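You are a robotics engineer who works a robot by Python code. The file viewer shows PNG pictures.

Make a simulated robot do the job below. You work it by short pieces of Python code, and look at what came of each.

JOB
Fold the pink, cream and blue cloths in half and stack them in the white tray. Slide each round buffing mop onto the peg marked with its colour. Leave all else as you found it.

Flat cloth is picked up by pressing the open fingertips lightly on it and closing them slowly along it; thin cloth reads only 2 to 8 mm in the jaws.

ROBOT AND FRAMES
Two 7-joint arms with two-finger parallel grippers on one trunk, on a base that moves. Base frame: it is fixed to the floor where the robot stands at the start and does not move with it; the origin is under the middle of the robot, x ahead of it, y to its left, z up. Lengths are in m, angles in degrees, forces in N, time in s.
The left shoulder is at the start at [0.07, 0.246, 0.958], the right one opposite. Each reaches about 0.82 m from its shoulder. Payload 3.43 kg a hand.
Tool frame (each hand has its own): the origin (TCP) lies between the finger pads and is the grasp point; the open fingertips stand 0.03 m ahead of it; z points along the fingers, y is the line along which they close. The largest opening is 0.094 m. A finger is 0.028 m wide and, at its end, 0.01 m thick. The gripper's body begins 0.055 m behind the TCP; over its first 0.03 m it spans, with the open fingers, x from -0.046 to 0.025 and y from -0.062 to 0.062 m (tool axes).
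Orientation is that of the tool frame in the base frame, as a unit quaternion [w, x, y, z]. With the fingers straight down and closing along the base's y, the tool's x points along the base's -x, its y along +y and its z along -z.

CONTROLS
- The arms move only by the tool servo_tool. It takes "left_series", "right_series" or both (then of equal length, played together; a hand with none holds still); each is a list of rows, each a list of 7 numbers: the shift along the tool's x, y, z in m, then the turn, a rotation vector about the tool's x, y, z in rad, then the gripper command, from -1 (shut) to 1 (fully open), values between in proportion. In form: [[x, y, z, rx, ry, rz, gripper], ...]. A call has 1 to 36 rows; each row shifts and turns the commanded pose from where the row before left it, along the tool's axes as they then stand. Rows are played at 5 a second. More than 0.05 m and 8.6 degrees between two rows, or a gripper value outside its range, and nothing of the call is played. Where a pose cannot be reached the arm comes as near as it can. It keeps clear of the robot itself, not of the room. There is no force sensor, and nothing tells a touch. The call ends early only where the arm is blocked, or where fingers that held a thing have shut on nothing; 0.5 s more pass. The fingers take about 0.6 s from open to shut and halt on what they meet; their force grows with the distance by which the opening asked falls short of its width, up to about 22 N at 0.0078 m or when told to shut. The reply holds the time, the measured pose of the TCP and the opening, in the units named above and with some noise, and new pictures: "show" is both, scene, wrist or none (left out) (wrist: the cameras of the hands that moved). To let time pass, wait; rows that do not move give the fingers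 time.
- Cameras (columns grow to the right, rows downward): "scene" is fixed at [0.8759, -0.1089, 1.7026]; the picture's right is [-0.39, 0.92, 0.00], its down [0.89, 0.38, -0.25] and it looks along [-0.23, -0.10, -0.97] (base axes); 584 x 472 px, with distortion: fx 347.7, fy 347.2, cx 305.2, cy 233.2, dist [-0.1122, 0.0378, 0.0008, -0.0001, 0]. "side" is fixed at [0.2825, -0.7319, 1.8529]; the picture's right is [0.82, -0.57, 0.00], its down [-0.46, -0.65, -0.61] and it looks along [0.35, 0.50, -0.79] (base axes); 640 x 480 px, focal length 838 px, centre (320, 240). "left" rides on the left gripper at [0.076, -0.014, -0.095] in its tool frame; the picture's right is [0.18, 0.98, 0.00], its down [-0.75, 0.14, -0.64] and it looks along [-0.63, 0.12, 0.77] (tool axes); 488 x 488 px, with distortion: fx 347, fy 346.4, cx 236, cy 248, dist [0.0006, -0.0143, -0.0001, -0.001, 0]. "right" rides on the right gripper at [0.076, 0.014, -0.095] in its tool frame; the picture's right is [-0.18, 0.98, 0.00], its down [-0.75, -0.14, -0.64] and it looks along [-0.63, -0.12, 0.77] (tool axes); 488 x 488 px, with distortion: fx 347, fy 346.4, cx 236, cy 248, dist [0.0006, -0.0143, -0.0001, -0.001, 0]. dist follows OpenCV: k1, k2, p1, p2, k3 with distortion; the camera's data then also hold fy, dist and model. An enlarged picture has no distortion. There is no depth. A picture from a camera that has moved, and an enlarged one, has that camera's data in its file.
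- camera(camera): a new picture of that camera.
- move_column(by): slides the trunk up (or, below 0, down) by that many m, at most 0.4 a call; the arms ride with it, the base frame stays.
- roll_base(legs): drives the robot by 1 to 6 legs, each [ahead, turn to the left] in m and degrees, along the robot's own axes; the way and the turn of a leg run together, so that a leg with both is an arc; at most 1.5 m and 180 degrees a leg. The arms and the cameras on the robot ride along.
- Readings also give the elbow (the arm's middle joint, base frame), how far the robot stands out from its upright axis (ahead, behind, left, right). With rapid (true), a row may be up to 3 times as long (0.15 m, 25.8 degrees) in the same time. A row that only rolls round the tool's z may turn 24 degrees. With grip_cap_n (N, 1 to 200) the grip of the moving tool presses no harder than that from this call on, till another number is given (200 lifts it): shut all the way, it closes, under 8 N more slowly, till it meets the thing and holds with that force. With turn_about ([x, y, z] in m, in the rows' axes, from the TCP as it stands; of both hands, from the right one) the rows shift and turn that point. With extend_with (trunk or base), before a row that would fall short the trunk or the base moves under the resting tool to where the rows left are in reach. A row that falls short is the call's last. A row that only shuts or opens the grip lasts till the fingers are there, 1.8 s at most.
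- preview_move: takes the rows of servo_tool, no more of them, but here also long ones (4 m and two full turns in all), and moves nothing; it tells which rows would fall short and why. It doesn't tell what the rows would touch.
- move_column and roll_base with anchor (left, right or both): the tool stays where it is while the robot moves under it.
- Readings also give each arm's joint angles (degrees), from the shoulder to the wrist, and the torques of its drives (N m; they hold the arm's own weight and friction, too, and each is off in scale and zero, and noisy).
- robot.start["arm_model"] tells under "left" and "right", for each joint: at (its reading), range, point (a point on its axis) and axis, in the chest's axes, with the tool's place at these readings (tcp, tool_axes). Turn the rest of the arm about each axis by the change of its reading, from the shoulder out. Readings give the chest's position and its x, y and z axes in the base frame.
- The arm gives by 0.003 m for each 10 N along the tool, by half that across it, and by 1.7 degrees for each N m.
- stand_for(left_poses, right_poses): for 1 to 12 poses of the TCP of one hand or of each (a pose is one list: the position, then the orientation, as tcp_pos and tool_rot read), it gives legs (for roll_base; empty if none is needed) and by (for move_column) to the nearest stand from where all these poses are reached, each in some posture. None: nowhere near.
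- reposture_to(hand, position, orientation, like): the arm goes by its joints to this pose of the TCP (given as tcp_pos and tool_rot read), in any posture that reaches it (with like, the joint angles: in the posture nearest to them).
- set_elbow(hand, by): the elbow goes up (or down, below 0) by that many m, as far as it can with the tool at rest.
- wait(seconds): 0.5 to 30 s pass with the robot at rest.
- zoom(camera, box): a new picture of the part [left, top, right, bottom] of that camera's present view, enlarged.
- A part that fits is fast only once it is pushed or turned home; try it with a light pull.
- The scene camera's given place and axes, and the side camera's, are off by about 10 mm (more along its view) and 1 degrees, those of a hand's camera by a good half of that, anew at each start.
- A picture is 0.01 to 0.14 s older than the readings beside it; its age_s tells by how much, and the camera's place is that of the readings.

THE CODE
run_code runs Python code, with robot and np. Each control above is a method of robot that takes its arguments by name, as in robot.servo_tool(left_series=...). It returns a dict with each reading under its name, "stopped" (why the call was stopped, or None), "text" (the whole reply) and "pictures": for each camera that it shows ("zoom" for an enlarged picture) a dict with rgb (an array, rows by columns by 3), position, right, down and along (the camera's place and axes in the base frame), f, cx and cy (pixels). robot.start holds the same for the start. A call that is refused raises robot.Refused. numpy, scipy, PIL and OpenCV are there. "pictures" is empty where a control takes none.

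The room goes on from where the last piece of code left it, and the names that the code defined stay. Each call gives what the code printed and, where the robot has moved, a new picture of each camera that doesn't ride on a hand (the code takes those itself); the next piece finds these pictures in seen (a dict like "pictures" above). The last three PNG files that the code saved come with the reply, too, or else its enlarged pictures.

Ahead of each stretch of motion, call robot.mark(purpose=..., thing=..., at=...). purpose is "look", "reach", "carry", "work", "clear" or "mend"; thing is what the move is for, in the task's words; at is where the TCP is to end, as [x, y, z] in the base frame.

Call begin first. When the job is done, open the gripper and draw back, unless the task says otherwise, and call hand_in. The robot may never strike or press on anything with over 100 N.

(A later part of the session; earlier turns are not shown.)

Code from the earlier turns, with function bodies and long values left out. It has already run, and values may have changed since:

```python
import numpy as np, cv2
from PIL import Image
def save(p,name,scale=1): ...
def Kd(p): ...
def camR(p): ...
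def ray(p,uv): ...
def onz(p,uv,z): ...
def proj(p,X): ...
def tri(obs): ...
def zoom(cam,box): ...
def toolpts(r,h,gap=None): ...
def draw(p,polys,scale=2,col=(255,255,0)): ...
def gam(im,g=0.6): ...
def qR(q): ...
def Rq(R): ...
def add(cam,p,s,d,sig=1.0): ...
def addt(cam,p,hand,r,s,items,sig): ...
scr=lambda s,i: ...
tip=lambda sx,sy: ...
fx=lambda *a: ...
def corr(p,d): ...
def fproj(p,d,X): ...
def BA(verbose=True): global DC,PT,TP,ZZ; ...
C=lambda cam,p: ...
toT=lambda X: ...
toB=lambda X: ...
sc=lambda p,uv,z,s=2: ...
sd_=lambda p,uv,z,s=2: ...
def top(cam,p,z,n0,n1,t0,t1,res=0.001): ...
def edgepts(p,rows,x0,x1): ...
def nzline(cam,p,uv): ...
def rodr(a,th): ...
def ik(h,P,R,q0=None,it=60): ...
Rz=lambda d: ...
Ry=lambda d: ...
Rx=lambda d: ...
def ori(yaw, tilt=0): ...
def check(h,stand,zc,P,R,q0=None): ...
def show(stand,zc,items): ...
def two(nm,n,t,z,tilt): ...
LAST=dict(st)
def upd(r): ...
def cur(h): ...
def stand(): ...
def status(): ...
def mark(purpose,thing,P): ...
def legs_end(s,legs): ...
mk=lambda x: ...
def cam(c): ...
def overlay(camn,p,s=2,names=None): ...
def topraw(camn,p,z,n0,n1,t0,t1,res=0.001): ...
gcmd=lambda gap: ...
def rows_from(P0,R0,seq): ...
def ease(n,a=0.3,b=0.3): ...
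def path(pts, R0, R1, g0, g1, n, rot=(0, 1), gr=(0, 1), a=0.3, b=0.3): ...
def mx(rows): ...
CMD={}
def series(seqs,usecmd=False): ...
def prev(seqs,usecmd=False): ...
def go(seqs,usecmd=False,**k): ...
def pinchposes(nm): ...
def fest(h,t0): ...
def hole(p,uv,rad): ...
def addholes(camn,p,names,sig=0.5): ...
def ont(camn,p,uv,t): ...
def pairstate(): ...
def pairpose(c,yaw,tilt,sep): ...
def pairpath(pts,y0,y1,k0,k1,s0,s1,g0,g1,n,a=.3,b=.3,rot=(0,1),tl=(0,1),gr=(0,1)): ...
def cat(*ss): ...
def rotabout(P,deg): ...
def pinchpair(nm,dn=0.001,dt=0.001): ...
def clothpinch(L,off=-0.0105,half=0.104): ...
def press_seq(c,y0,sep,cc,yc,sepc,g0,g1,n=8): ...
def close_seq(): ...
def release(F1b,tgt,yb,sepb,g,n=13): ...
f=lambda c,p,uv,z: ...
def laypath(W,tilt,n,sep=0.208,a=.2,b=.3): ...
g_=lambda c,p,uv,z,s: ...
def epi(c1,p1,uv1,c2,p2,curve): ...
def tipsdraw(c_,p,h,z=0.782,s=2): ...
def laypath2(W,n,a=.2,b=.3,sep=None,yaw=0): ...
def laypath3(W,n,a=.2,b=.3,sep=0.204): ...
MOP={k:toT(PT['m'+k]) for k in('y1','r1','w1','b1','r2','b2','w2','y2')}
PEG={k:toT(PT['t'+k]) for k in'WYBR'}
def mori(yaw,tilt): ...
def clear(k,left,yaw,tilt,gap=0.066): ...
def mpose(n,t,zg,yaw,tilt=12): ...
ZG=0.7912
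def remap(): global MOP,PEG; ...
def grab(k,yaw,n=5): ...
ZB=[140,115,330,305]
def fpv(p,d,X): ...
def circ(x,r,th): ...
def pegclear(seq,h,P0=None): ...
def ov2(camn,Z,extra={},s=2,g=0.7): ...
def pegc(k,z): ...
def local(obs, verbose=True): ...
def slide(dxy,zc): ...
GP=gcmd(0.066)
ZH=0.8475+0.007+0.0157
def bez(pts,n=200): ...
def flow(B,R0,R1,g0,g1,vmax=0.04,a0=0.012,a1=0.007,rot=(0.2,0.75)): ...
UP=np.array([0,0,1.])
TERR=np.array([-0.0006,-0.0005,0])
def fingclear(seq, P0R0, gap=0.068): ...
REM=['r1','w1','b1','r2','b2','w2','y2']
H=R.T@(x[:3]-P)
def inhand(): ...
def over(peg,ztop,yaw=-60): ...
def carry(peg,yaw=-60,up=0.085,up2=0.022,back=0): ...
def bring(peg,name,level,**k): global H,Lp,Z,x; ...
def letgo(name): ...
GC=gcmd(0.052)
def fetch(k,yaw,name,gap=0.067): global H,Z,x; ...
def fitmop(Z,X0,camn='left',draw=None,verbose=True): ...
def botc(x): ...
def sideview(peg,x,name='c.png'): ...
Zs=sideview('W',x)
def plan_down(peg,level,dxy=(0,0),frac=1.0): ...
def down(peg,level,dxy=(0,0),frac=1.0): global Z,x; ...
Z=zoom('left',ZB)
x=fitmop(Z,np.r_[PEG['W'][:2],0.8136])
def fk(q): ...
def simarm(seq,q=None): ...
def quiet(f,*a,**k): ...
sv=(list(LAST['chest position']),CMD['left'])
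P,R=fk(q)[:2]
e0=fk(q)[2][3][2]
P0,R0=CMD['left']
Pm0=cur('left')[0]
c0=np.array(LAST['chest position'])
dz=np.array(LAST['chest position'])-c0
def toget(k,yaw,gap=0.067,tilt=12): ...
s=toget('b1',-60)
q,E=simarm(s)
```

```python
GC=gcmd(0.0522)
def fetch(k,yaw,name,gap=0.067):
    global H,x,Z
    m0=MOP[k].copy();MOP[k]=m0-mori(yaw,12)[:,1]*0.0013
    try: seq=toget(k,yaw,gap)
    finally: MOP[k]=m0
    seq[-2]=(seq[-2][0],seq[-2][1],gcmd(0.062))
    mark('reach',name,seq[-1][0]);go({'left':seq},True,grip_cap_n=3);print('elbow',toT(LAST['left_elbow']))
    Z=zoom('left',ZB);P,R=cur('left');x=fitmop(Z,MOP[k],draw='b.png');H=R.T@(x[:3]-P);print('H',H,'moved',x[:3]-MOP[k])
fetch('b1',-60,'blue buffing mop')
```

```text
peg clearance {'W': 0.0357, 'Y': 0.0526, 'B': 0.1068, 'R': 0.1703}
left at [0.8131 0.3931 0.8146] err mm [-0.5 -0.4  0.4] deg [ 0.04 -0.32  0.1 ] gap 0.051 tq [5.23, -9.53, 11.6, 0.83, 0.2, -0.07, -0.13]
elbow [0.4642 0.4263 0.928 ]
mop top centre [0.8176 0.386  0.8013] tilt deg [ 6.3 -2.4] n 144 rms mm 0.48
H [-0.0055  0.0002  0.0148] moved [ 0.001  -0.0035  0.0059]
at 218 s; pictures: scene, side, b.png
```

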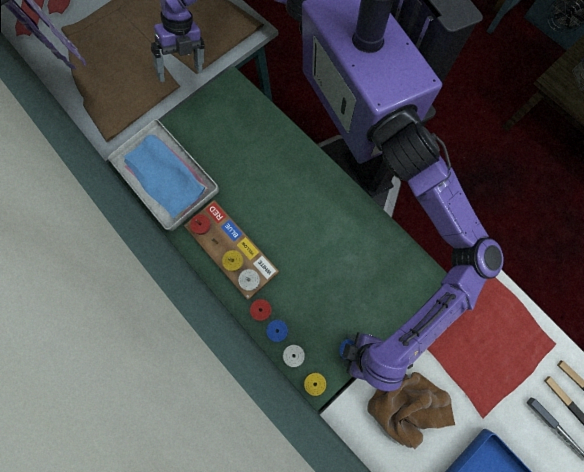

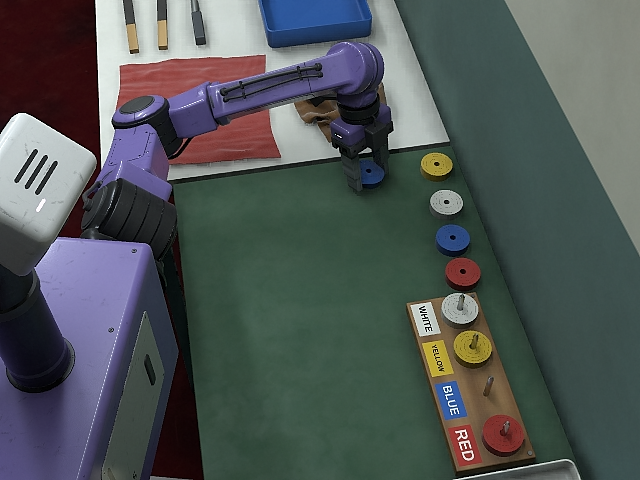

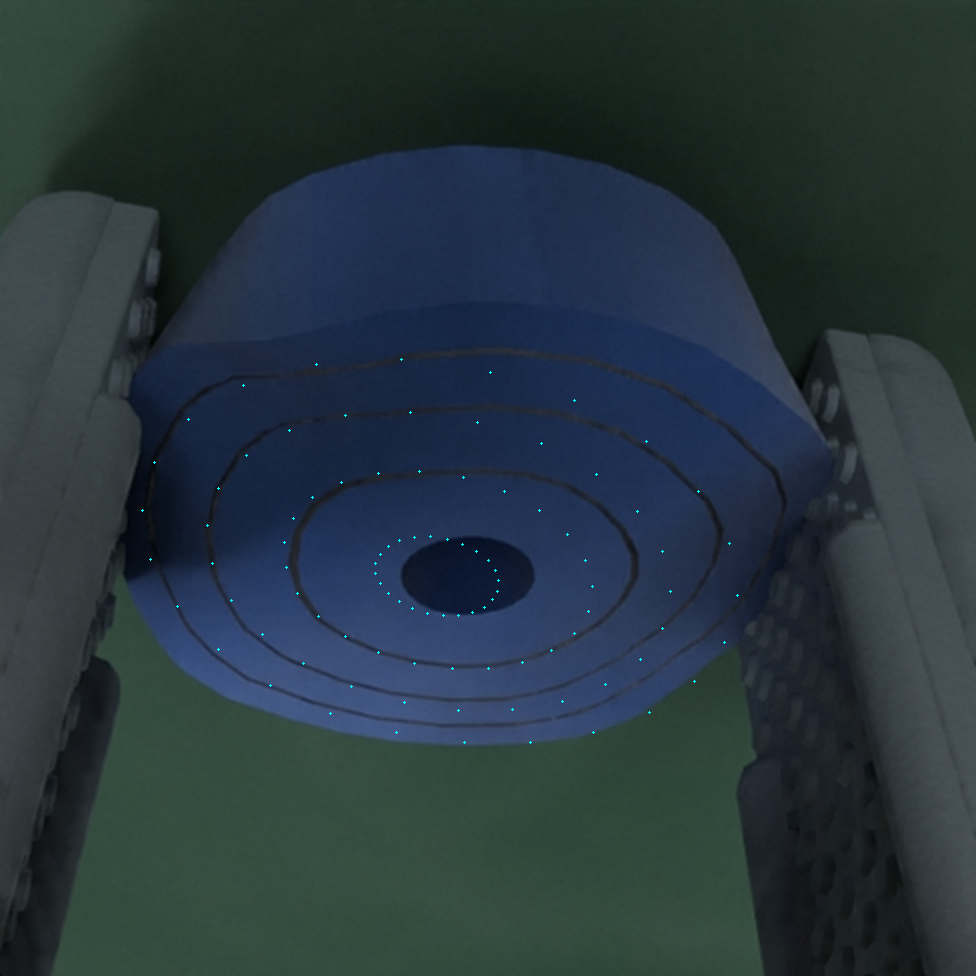

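```python
P,R=CMD['left'];t0=LAST['clock']
go({'left':[(P,R,GC)]},True,grip_cap_n=1.5);print(LAST['clock']-t0)
Z=zoom('left',ZB);x=fitmop(Z,MOP['b1'],draw='b.png');print(inhand())
```

```text
left at [0.8131 0.3931 0.8146] err mm [-0.5 -0.4  0.4] deg [-0.07 -0.28  0.09] gap 0.051 tq [5.18, -9.68, 11.92, 0.82, 0.2, -0.1, -0.1]
0.29999999999998295
mop top centre [0.8212 0.3877 0.8009] tilt deg [-3.9 14. ] n 138 rms mm 0.44
(array([-0.0057,  0.0043,  0.0152]), array([-0.2656,  0.2457, -0.9322]))
at 218 s; pictures: scene, side, b.png
```

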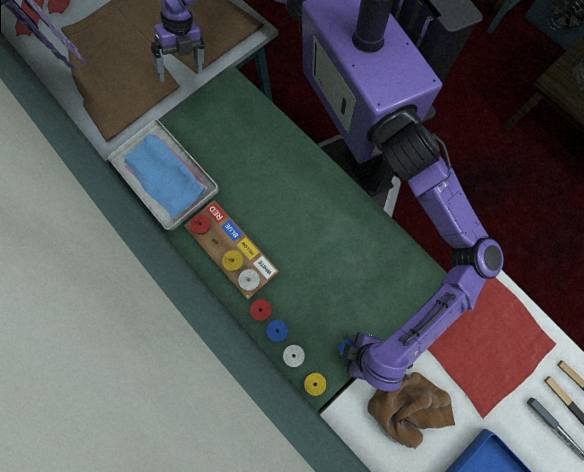

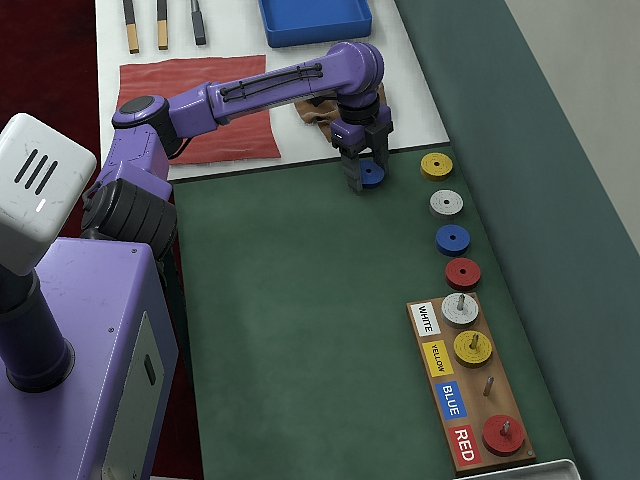

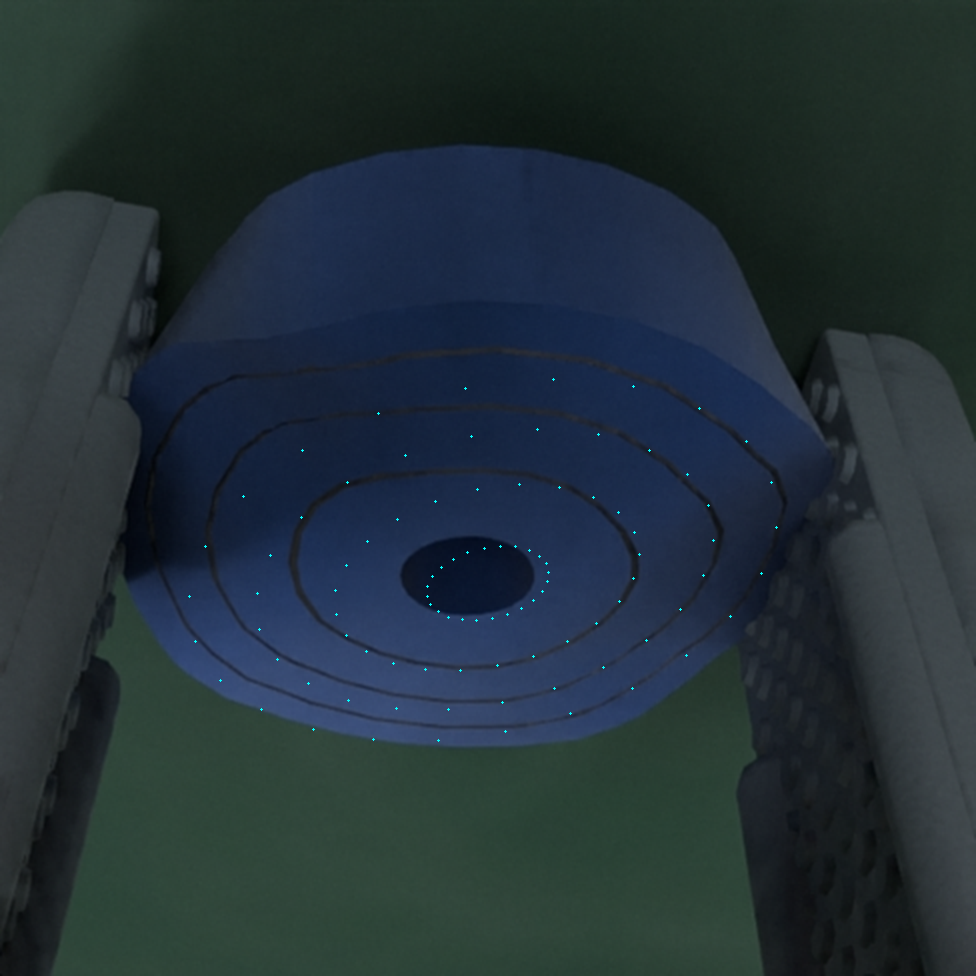

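```python
P,R=CMD['left'];t0=LAST['clock'];GC=gcmd(0.0526)
mark('mend','blue buffing mop',P)
go({'left':[(P,R,gcmd(0.059)),(P,R,GC)]},True,grip_cap_n=1.5);print(LAST['clock']-t0)
Z=zoom('left',ZB);x=fitmop(Z,MOP['b1'],draw='b.png');print(inhand())
```

```text
left at [0.8132 0.3931 0.8153] err mm [-0.4 -0.4  1.1] deg [-0.07 -0.28  0.09] gap 0.0533 tq [5.33, -9.71, 11.66, 0.5, 0.23, -0.12, -0.1]
1.0
mop top centre [0.8169 0.3901 0.7953] tilt deg [0.1 0.1] n 216 rms mm 0.06
(array([-0.0001,  0.0016,  0.0205]), array([-0.2127,  0.0042, -0.9771]))
at 219 s; pictures: scene, side, b.png
```

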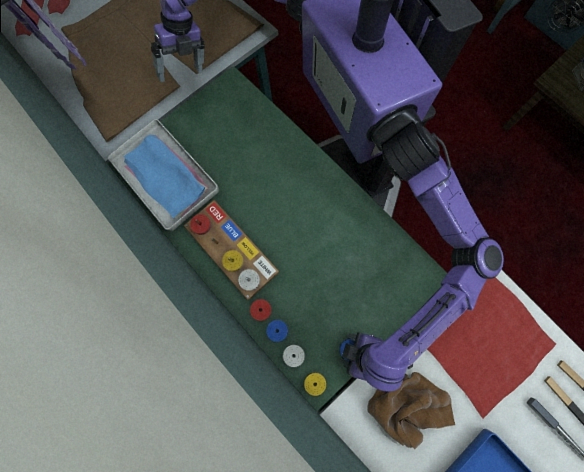

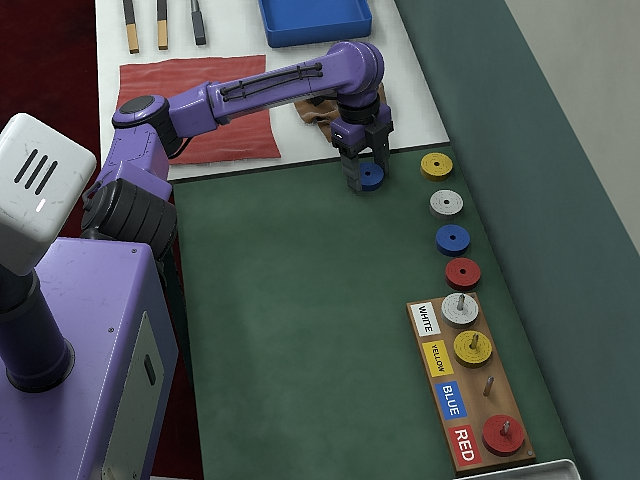

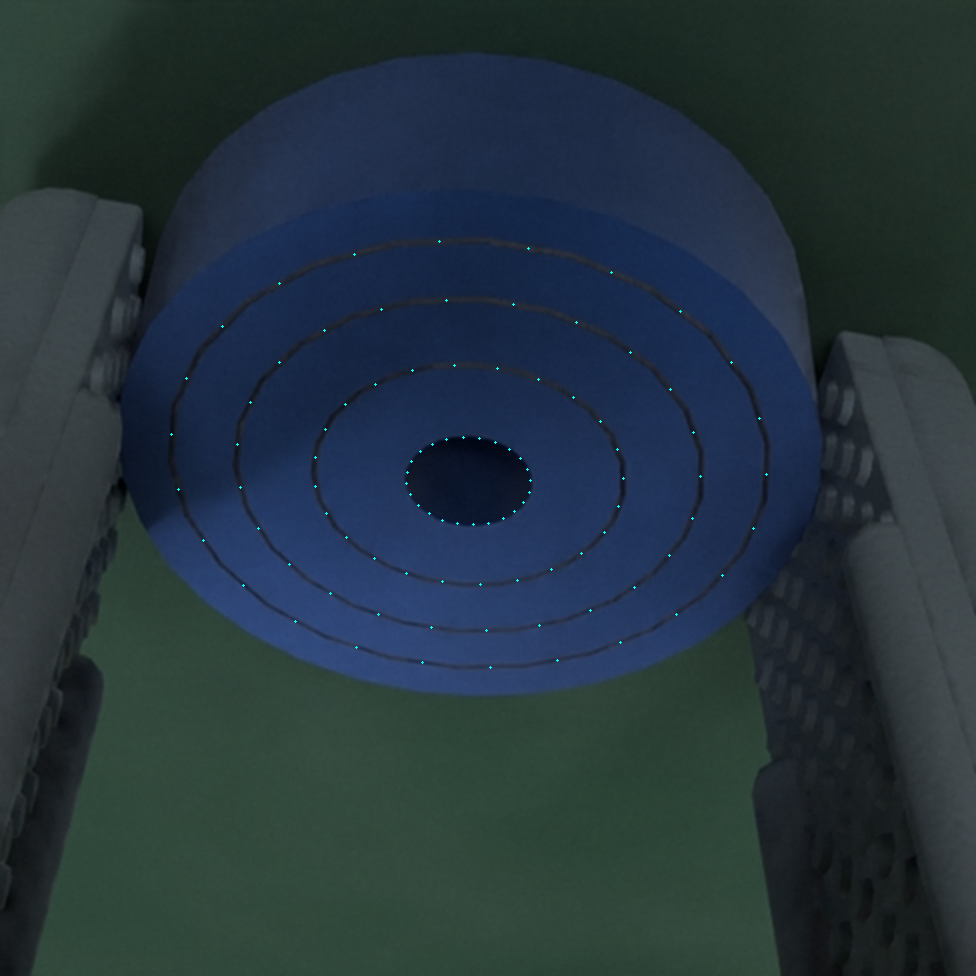

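```python
def bring(peg,name,level,**k):
    global x,Z,H,Zs
    seq=carry(peg,**k);mark('carry',name,over(peg,0.8136+0.0157*level)[0]);H=inhand()[0]
    go({'left':seq},True)
    Z=zoom('left',ZB);P,R=cur('left');x=fitmop(Z,P+R@H,draw='b.png');print('H',inhand()[0],'top-peg mm',((x[:3]-PEG[peg])*1000).round(1),'bottom',((botc(x)-PEG[peg])*1000).round(1))
    ex={k+str(z):pegc(k,z) for k in PEG for z in(0.7978,0.841)}
    Image.fromarray(ov2('left',zoom('left',[80,0,400,320]),ex)).save('a.png')
    Zs=sideview(peg,x)
s=carry('B',up=0.085,up2=0.026);q,E=simarm(s);print(E[:,2].min());prev({'left':s},True)
bring('B','blue buffing mop',0,up=0.085,up2=0.026)
```

```text
mop over pegs {'W': 0.0227, 'Y': 0.0142, 'B': 0.007}
0.9313869872372705
{'left_series': (np.float64(0.0394), np.float64(0.1), 17)}
every row is in reach
mop over pegs {'W': 0.0227, 'Y': 0.0142, 'B': 0.007}
left at [ 0.8851 -0.0479  0.8922] err mm [-0.4 -0.7  2. ] deg [0.05 0.07 0.18] gap 0.0535 tq [14.05, -1.24, 11.64, -3.61, 0.02, -0.04, -0.16]
mop top centre [ 0.8884 -0.0508  0.8729] tilt deg [0.4 0. ] n 216 rms mm 0.1
H [-0.      0.0013  0.0197] top-peg mm [-0.2 -0.2 25.4] bottom [-0.2 -0.   9.7]
at 223 s; pictures: scene, side, b.png, a.png, c.png
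```

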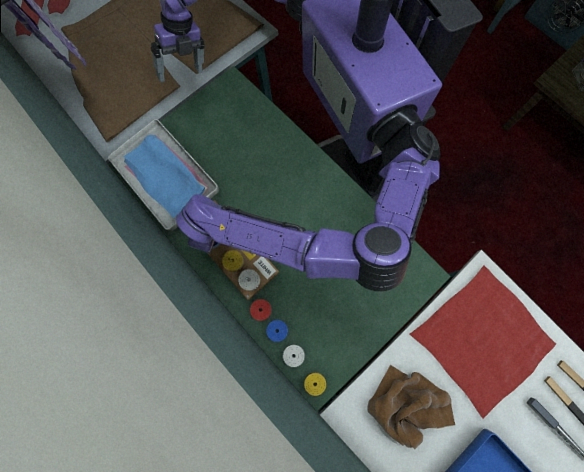

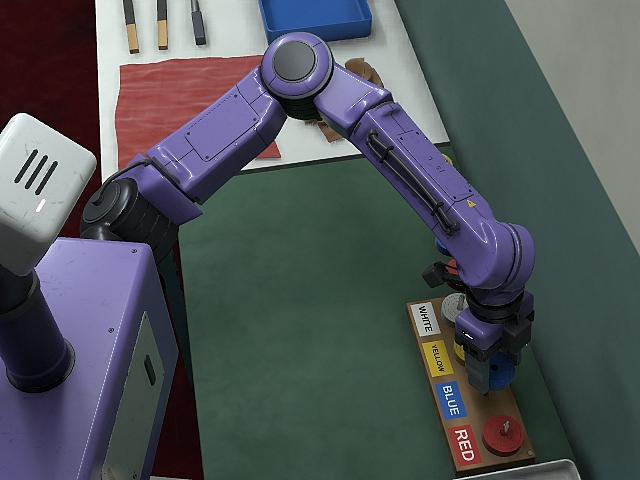

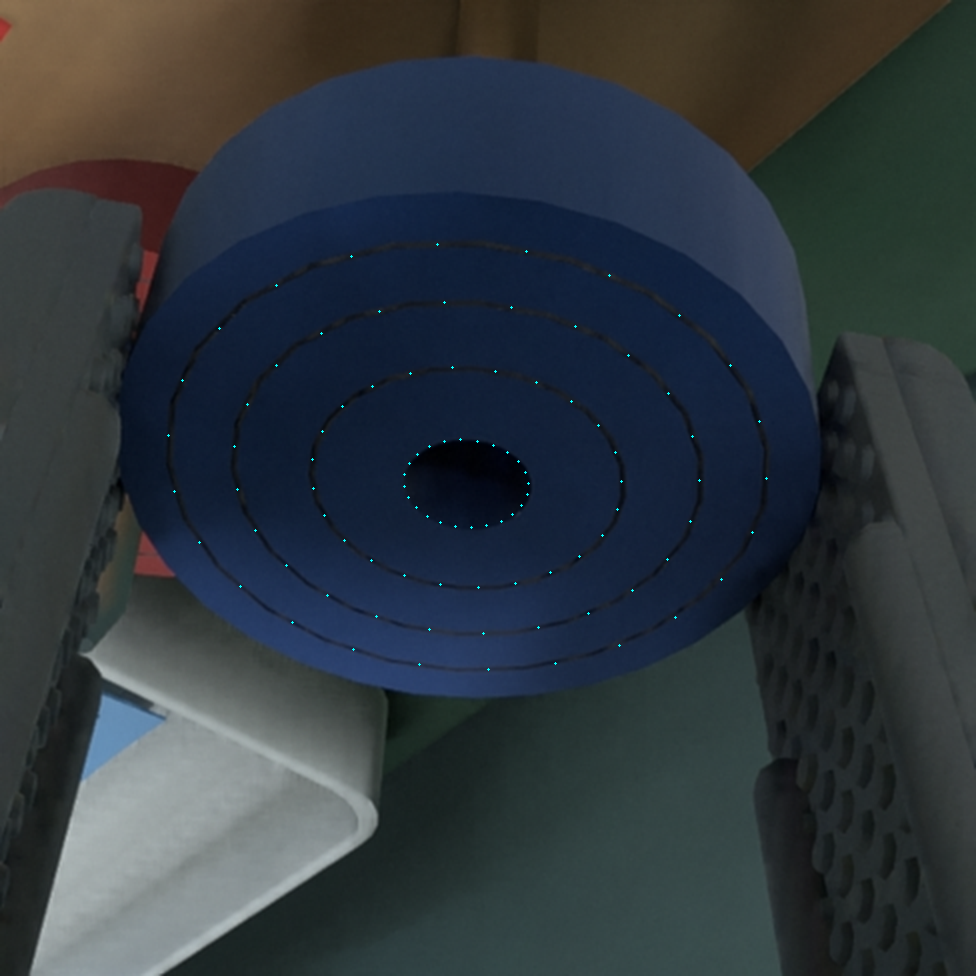

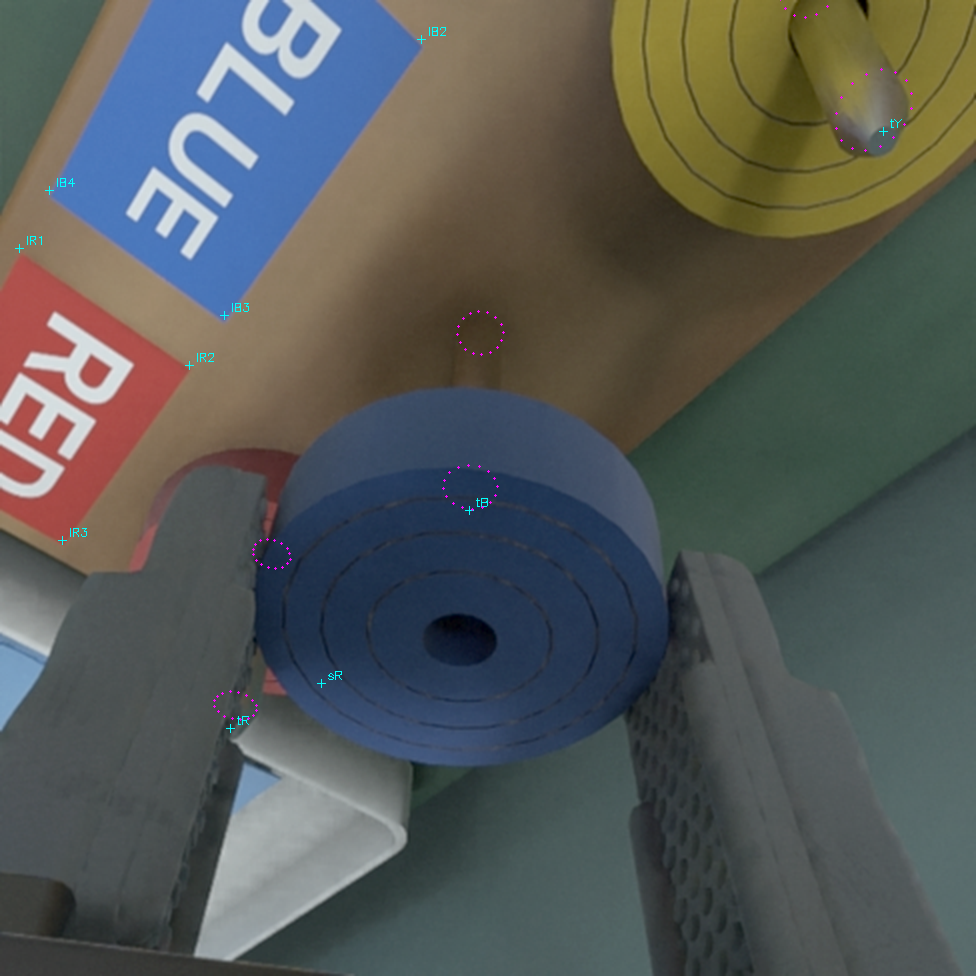

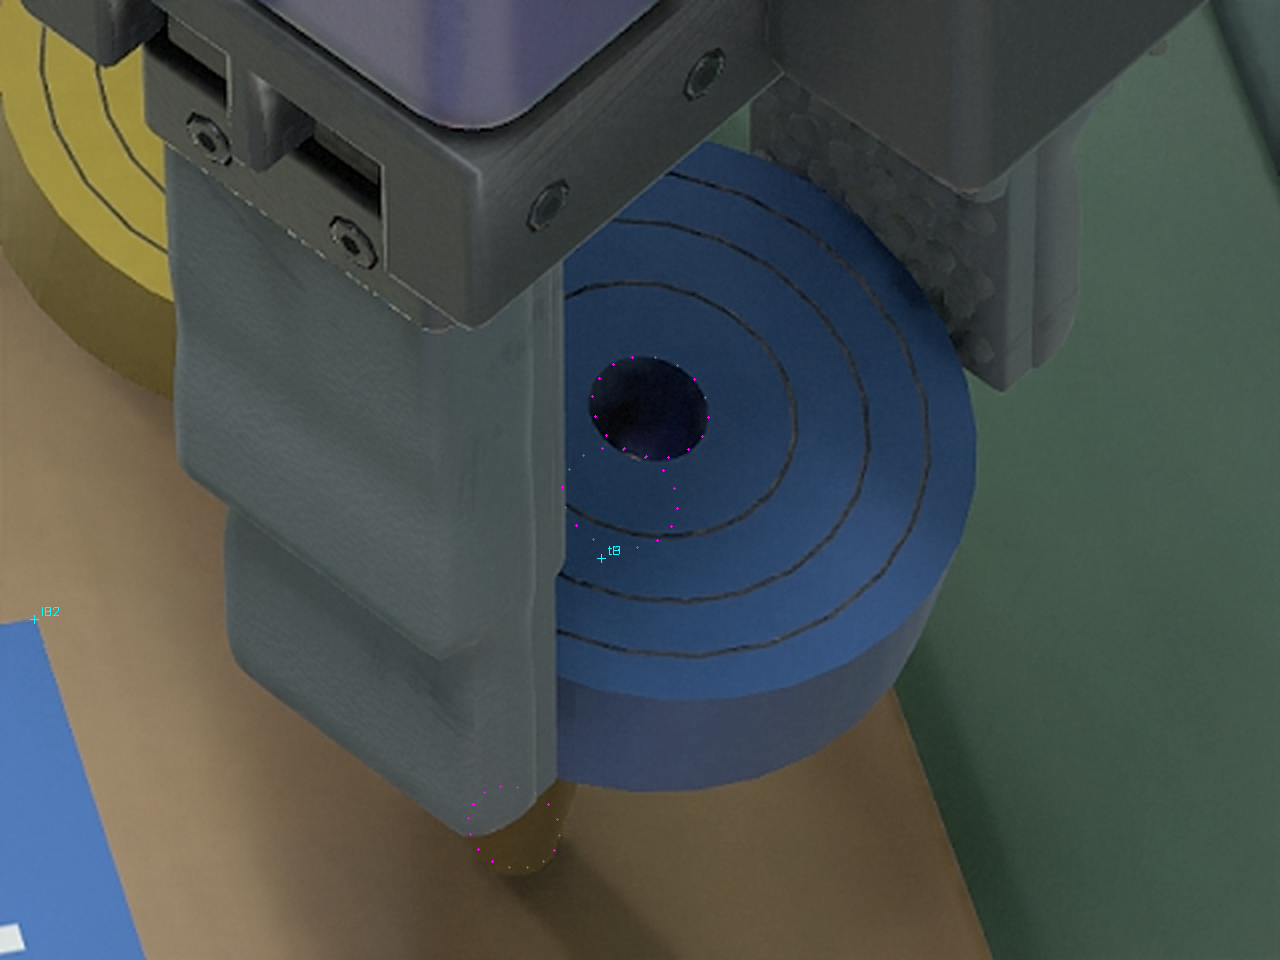

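```python
_pd=plan_down
def plan_down(peg,level,dxy=(0,0),frac=1.0):
    s=_pd(peg,level,dxy,frac);ez=cur('left')[0][2]-CMD['left'][0][2];ad=max(0,ez-0.0008);n=len(s)
    return [(P+UP*ad*(i+1)/n,R,g) for i,(P,R,g) in enumerate(s)]
down('B',0)
```

```text
turn [-0. -0. -0.] shift mm [0.2 0.1] stop above seat mm 0.4
left at [ 0.8854 -0.0481  0.8342] err mm [-0.3 -1.   1.7] deg [0.17 0.03 0.1 ] gap 0.0531 tq [14.29, -0.43, 11.5, -2.94, 0.01, -0.04, -0.14]
mop top centre [ 0.8889 -0.0508  0.8165] tilt deg [-0.3  6.9] n 201 rms mm 0.18
hole-peg mm [  0.4  -0.2 -31. ]
at 225 s; pictures: scene, side, b.png, c.png
```

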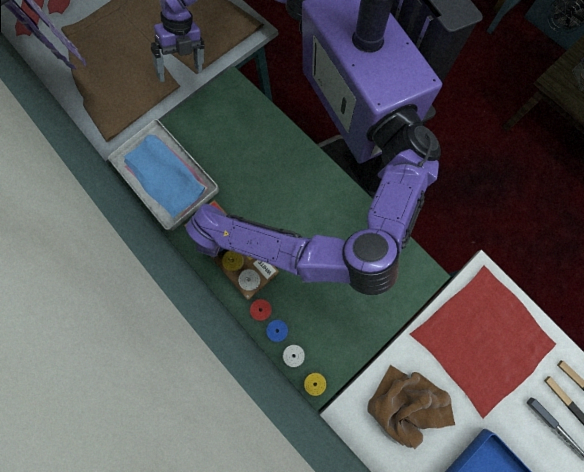

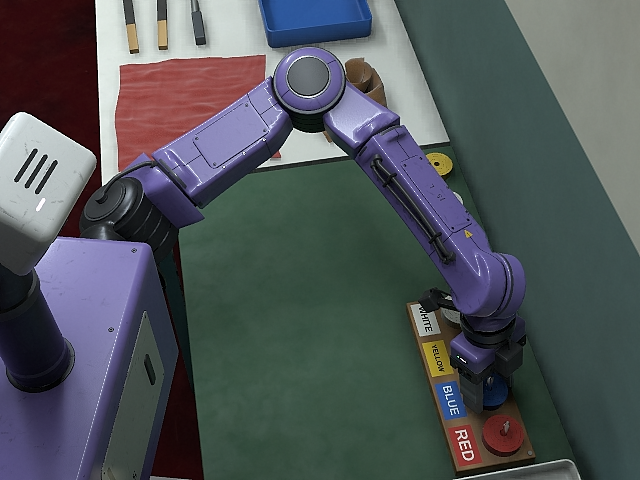

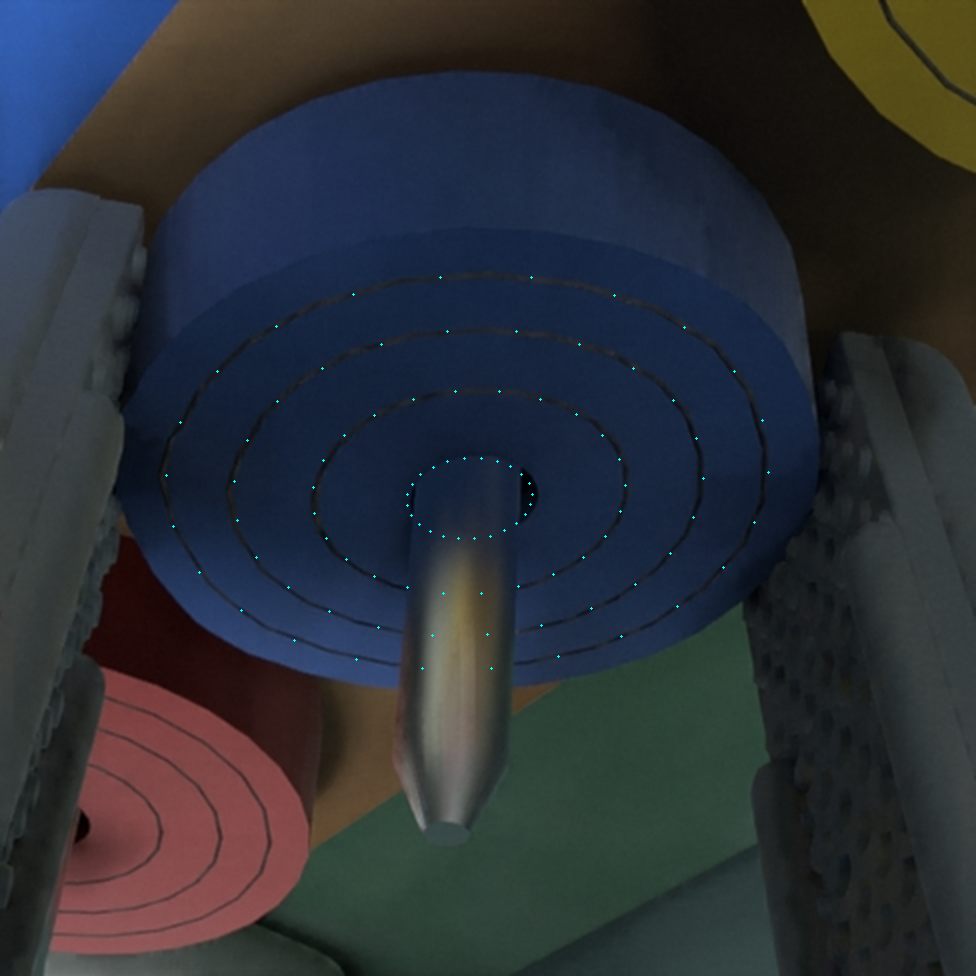

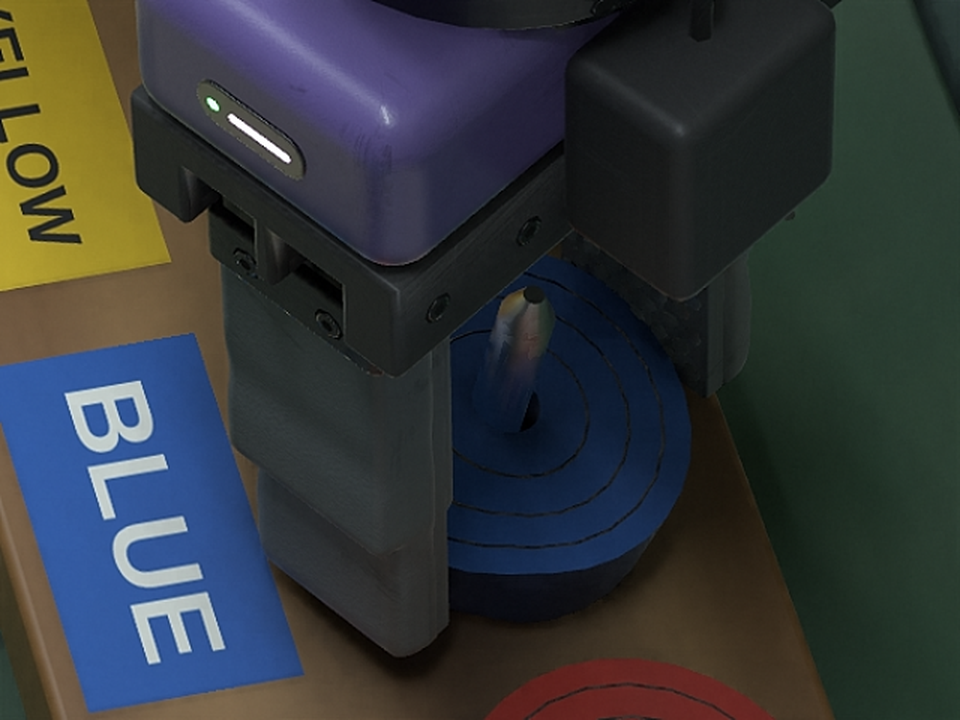

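```python
letgo('blue buffing mop')
Z=zoom('left',ZB);x=fitmop(Z,np.r_[PEG['B'][:2],0.8136]);print((x[:3]-PEG['B'])*1000,LAST['chest position'])
REM.remove('b1');TERR=np.array([-0.0004,-0.0006,0.0008])
for yw in(-60,-66,-72,-80): print(yw,clear('r2',REM,yw,12,0.066).round(4))
s=toget('r2',-72,0.066);print(np.array([a[0] for a in s]).round(3));prev({'left':s},True);print(simarm(s)[1][-1])
```

```text
left at [ 0.8854 -0.0482  0.834 ] err mm [-0.2 -1.1  1.5] deg [0.17 0.03 0.1 ] gap 0.0661 tq [14.47, -0.68, 11.63, -3.01, 0.06, -0.1, -0.14]
mop top centre [ 0.8883 -0.0511  0.8136] tilt deg [0.1 0.1] n 199 rms mm 0.1
[ -0.2476  -0.4754 -33.8542] [0.2534, -0.1857, 1.0265]
-60 [0.0158 0.0061 0.2532 0.0134]
-66 [0.0193 0.0096 0.2566 0.0116]
-72 [0.0229 0.0133 0.2604 0.0103]
-80 [0.0278 0.0188 0.2659 0.0096]
peg clearance {'W': 0.0193, 'Y': 0.0305, 'B': 0.0234, 'R': 0.0394}
[[ 0.886 -0.047  0.839]
 [ 0.886 -0.047  0.856]
 [ 0.887 -0.039  0.882]
 [ 0.891 -0.007  0.901]
 [ 0.897  0.03   0.908]
 [ 0.902  0.068  0.907]
 [ 0.908  0.106  0.9  ]
 [ 0.913  0.139  0.886]
 [ 0.916  0.159  0.866]
 [ 0.917  0.166  0.844]
 [ 0.917  0.166  0.827]
 [ 0.917  0.166  0.817]
 [ 0.917  0.166  0.813]
 [ 0.917  0.166  0.813]]
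{'left_series': (np.float64(0.0385), np.float64(2.6), 14)}
every row is in reach
[0.6247 0.3769 1.0657]
at 226 s; pictures: scene, side, 377_zoom.png
```

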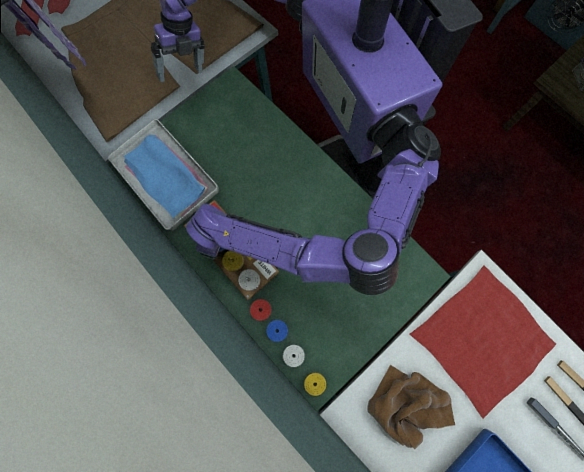

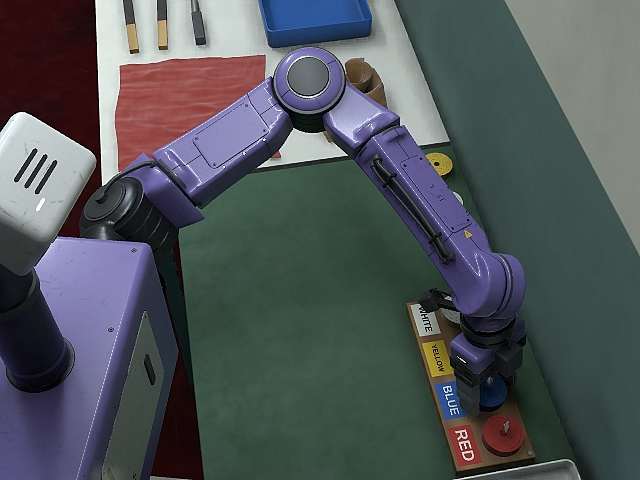

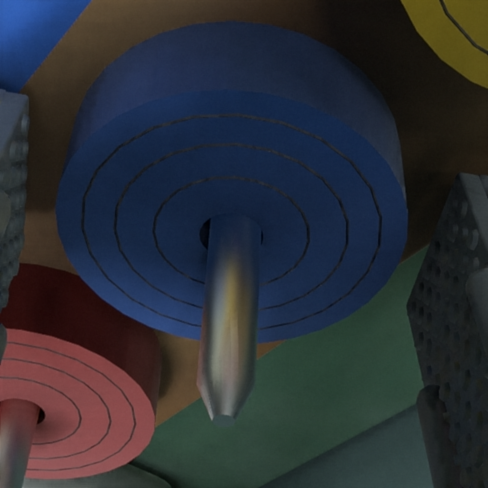

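```python
def fetch(k,yaw,name,gap=0.066):
    global H,x,Z
    m0=MOP[k].copy();MOP[k]=m0-mori(yaw,12)[:,1]*0.0010
    try: seq=toget(k,yaw,gap)
    finally: MOP[k]=m0
    seq[-2]=(seq[-2][0],seq[-2][1],gcmd(0.0595))
    mark('reach',name,seq[-1][0]);go({'left':seq},True,grip_cap_n=1.5);print('elbow',toT(LAST['left_elbow']))
    Z=zoom('left',ZB);P,R=cur('left');x=fitmop(Z,MOP[k],draw='b.png');H=R.T@(x[:3]-P);print('H',H,'moved',x[:3]-MOP[k])
fetch('r2',-72,'red buffing mop')
```

```text
peg clearance {'W': 0.0193, 'Y': 0.0304, 'B': 0.0235, 'R': 0.0394}
left at [0.9157 0.1653 0.8145] err mm [-0.1 -0.6  1.1] deg [-0.04  0.23  0.06] gap 0.0536 tq [12.27, -3.35, 12.24, -1.88, 0.15, -0.06, -0.13]
elbow [0.6239 0.377  1.065 ]
mop top centre [0.9182 0.1606 0.7957] tilt deg [0.2 0.1] n 216 rms mm 0.07
H [-0.0012  0.001   0.0194] moved [ 0.0003 -0.0003  0.0004]
at 229 s; pictures: scene, side, b.png
```

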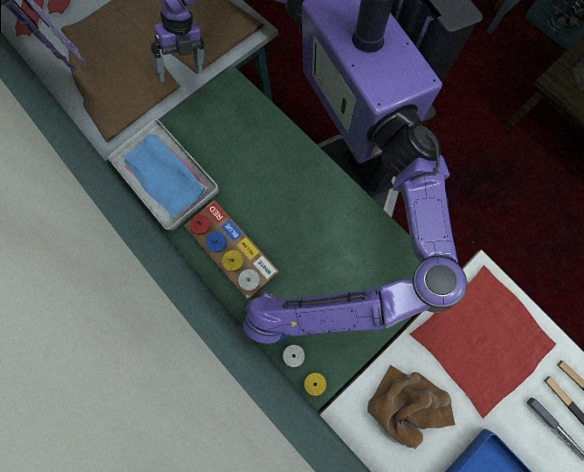

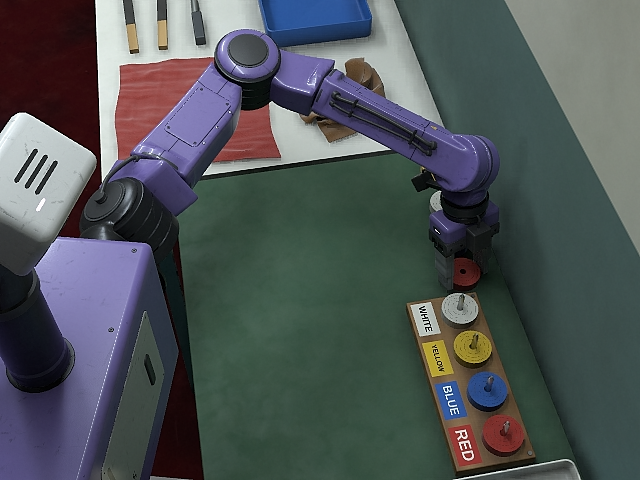

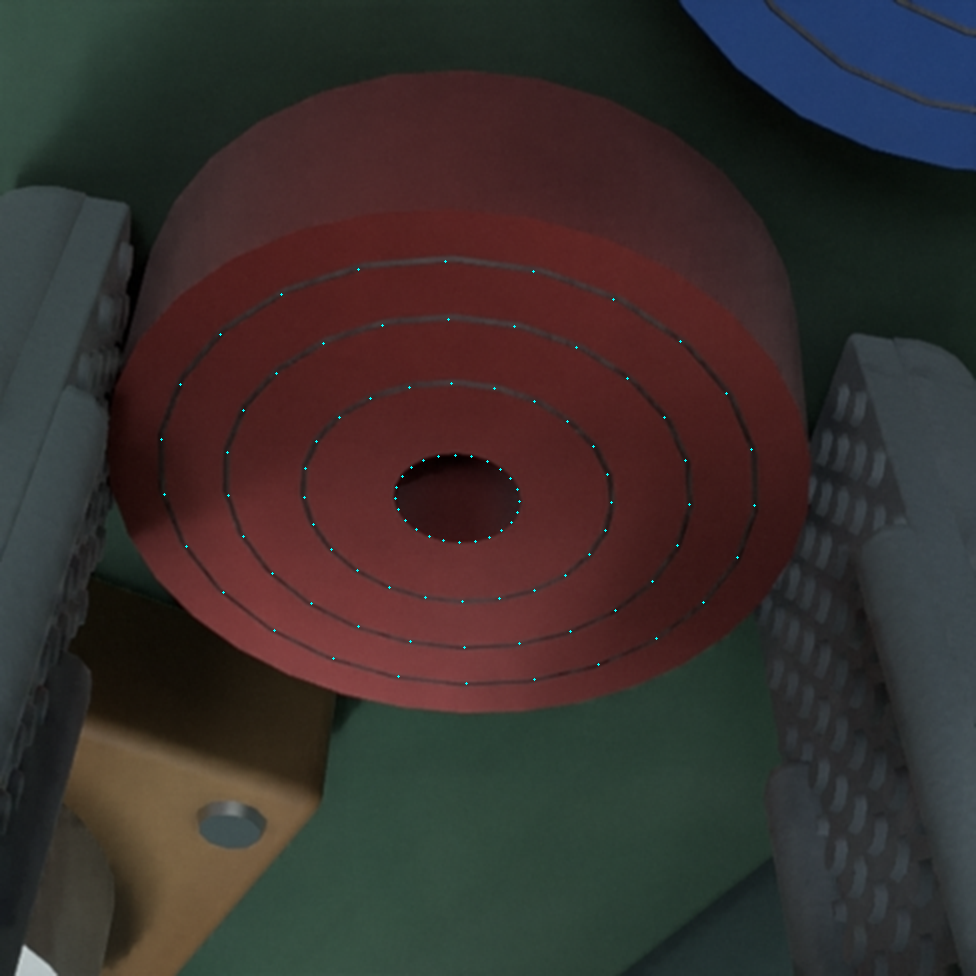

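```python
print(Z['age_s'],LAST['clock'])
Z=zoom('left',ZB);print(Z['age_s']);x=fitmop(Z,MOP['r2'],draw='b.png');print(inhand())
```

```text
0.125 229.2
0.125
mop top centre [0.9182 0.1606 0.7957] tilt deg [0.2 0.1] n 216 rms mm 0.07
(array([-0.0012,  0.001 ,  0.0194]), array([-0.2107, -0.0039, -0.9775]))
at 229 s; pictures: b.png
```

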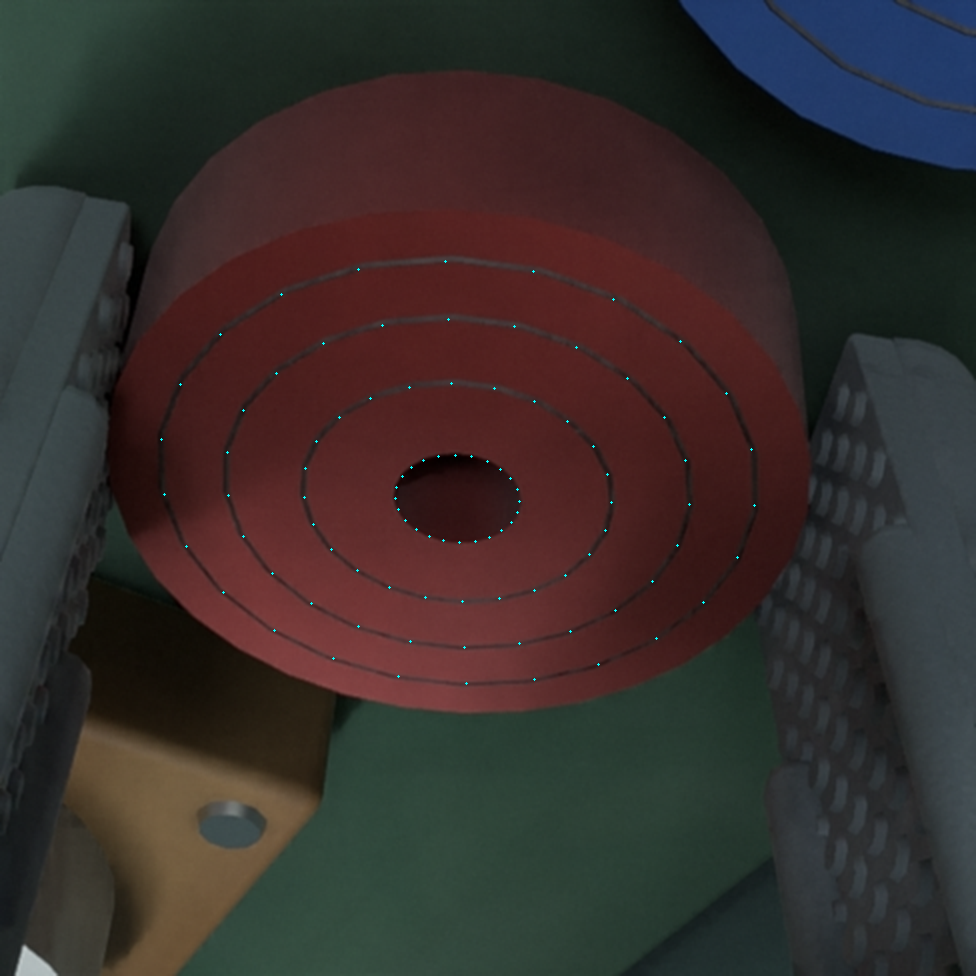

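```python
status()
def carry(peg,yaw=-60,up=0.085,up2=0.022,back=0,rise=0.025):
    P0,R0=CMD['left'];P,R=over(peg,ZH,yaw);A=P0+UP*rise;b=P+UP*up2;b[:2]+=(P0-P)[:2]*0.05
    B=np.r_[[P0],bez([A,A+UP*up+[-back,0,0],b,P])]
    seq=flow(B,R0,R,GC,GC,vmax=0.04,a0=0.01,a1=0.008);print('mop over pegs',pegclear(seq,inhand()[0]))
    return seq
s=carry('R',up=0.06,up2=0.024,rise=0.06,back=0.01);print(np.array([a[0] for a in s]).round(3));prev({'left':s},True);print(fingclear(s,CMD['left'],0.054))
```

```text
t 229.2 stand [  0.3076  -0.0641 -15.8776   1.0261]
left [0.9157 0.1653 0.8145] z-axis [ 0.061 -0.198 -0.978] yaw -71.9 gap 0.0536 [117.6, 70.4, 52.5, 95.4, -51.3, -81.0, -13.9] [12.27, -3.35, 12.24, -1.88, 0.15, -0.06, -0.13]
right [ 0.6595 -0.4198  0.9801] z-axis [ 0.341  0.    -0.94 ] yaw 80.7 gap 0.0927 [106.7, 73.6, 97.4, 127.5, -49.2, -109.5, -5.7] [7.22, -1.19, 7.29, -2.14, -0.22, 0.03, -0.02]
mop over pegs {'W': 0.0182, 'Y': 0.0271, 'B': 0.0154, 'R': 0.0062}
[[ 0.916  0.166  0.819]
 [ 0.916  0.166  0.833]
 [ 0.916  0.166  0.856]
 [ 0.913  0.16   0.887]
 [ 0.907  0.127  0.904]
 [ 0.903  0.09   0.91 ]
 [ 0.899  0.052  0.912]
 [ 0.896  0.014  0.912]
 [ 0.893 -0.024  0.909]
 [ 0.89  -0.057  0.906]
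 [ 0.888 -0.083  0.901]
 [ 0.887 -0.101  0.896]
 [ 0.886 -0.111  0.891]
 [ 0.886 -0.114  0.888]]
{'left_series': (np.float64(0.0382), np.float64(2.3), 14)}
every row is in reach
{'W': 0.0299, 'Y': 0.0356, 'B': 0.0276, 'R': 0.0252}
at 229 s; pictures: scene, side
```

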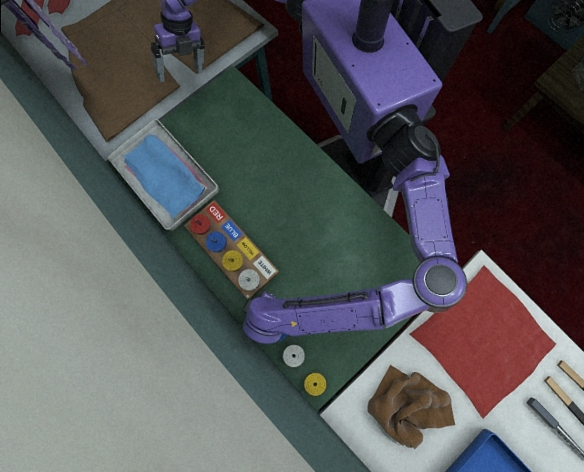

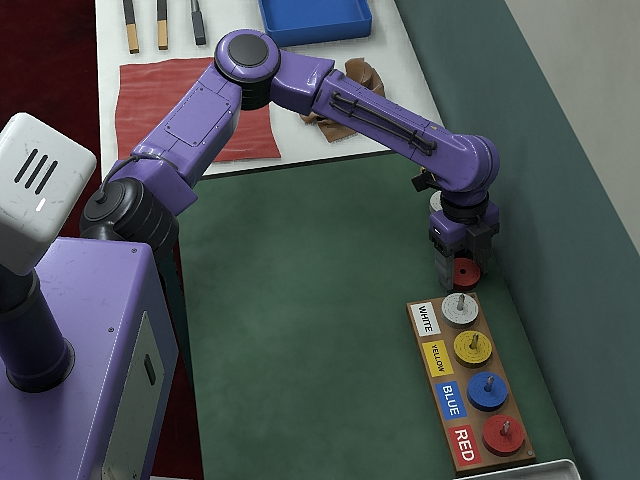

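```python
bring('R','red buffing mop',1,up=0.06,up2=0.024,rise=0.06,back=0.01)
```

```text
mop over pegs {'W': 0.0182, 'Y': 0.0271, 'B': 0.0154, 'R': 0.0062}
STOPPED: stopped in row 3 (left hand): the held thing left the tool; the commanded pose is now the measured one
left at [0.9156 0.1654 0.8504] err mm [ 30.1 279.5 -37.7] deg [  0.07   0.12 -11.95] gap 0.0532 tq [12.21, -4.56, 12.76, -2.3, 0.19, -0.14, -0.09]
mop top centre [0.9168 0.1646 0.8384] tilt deg [ 2.6 -3. ] n 194 rms mm 0.27
H [0.0013 0.001  0.0119] top-peg mm [ 28.3 283.3  -9.1] bottom [ 29.1 284.  -24.7]
at 230 s; pictures: scene, side, b.png, a.png, c.png
```

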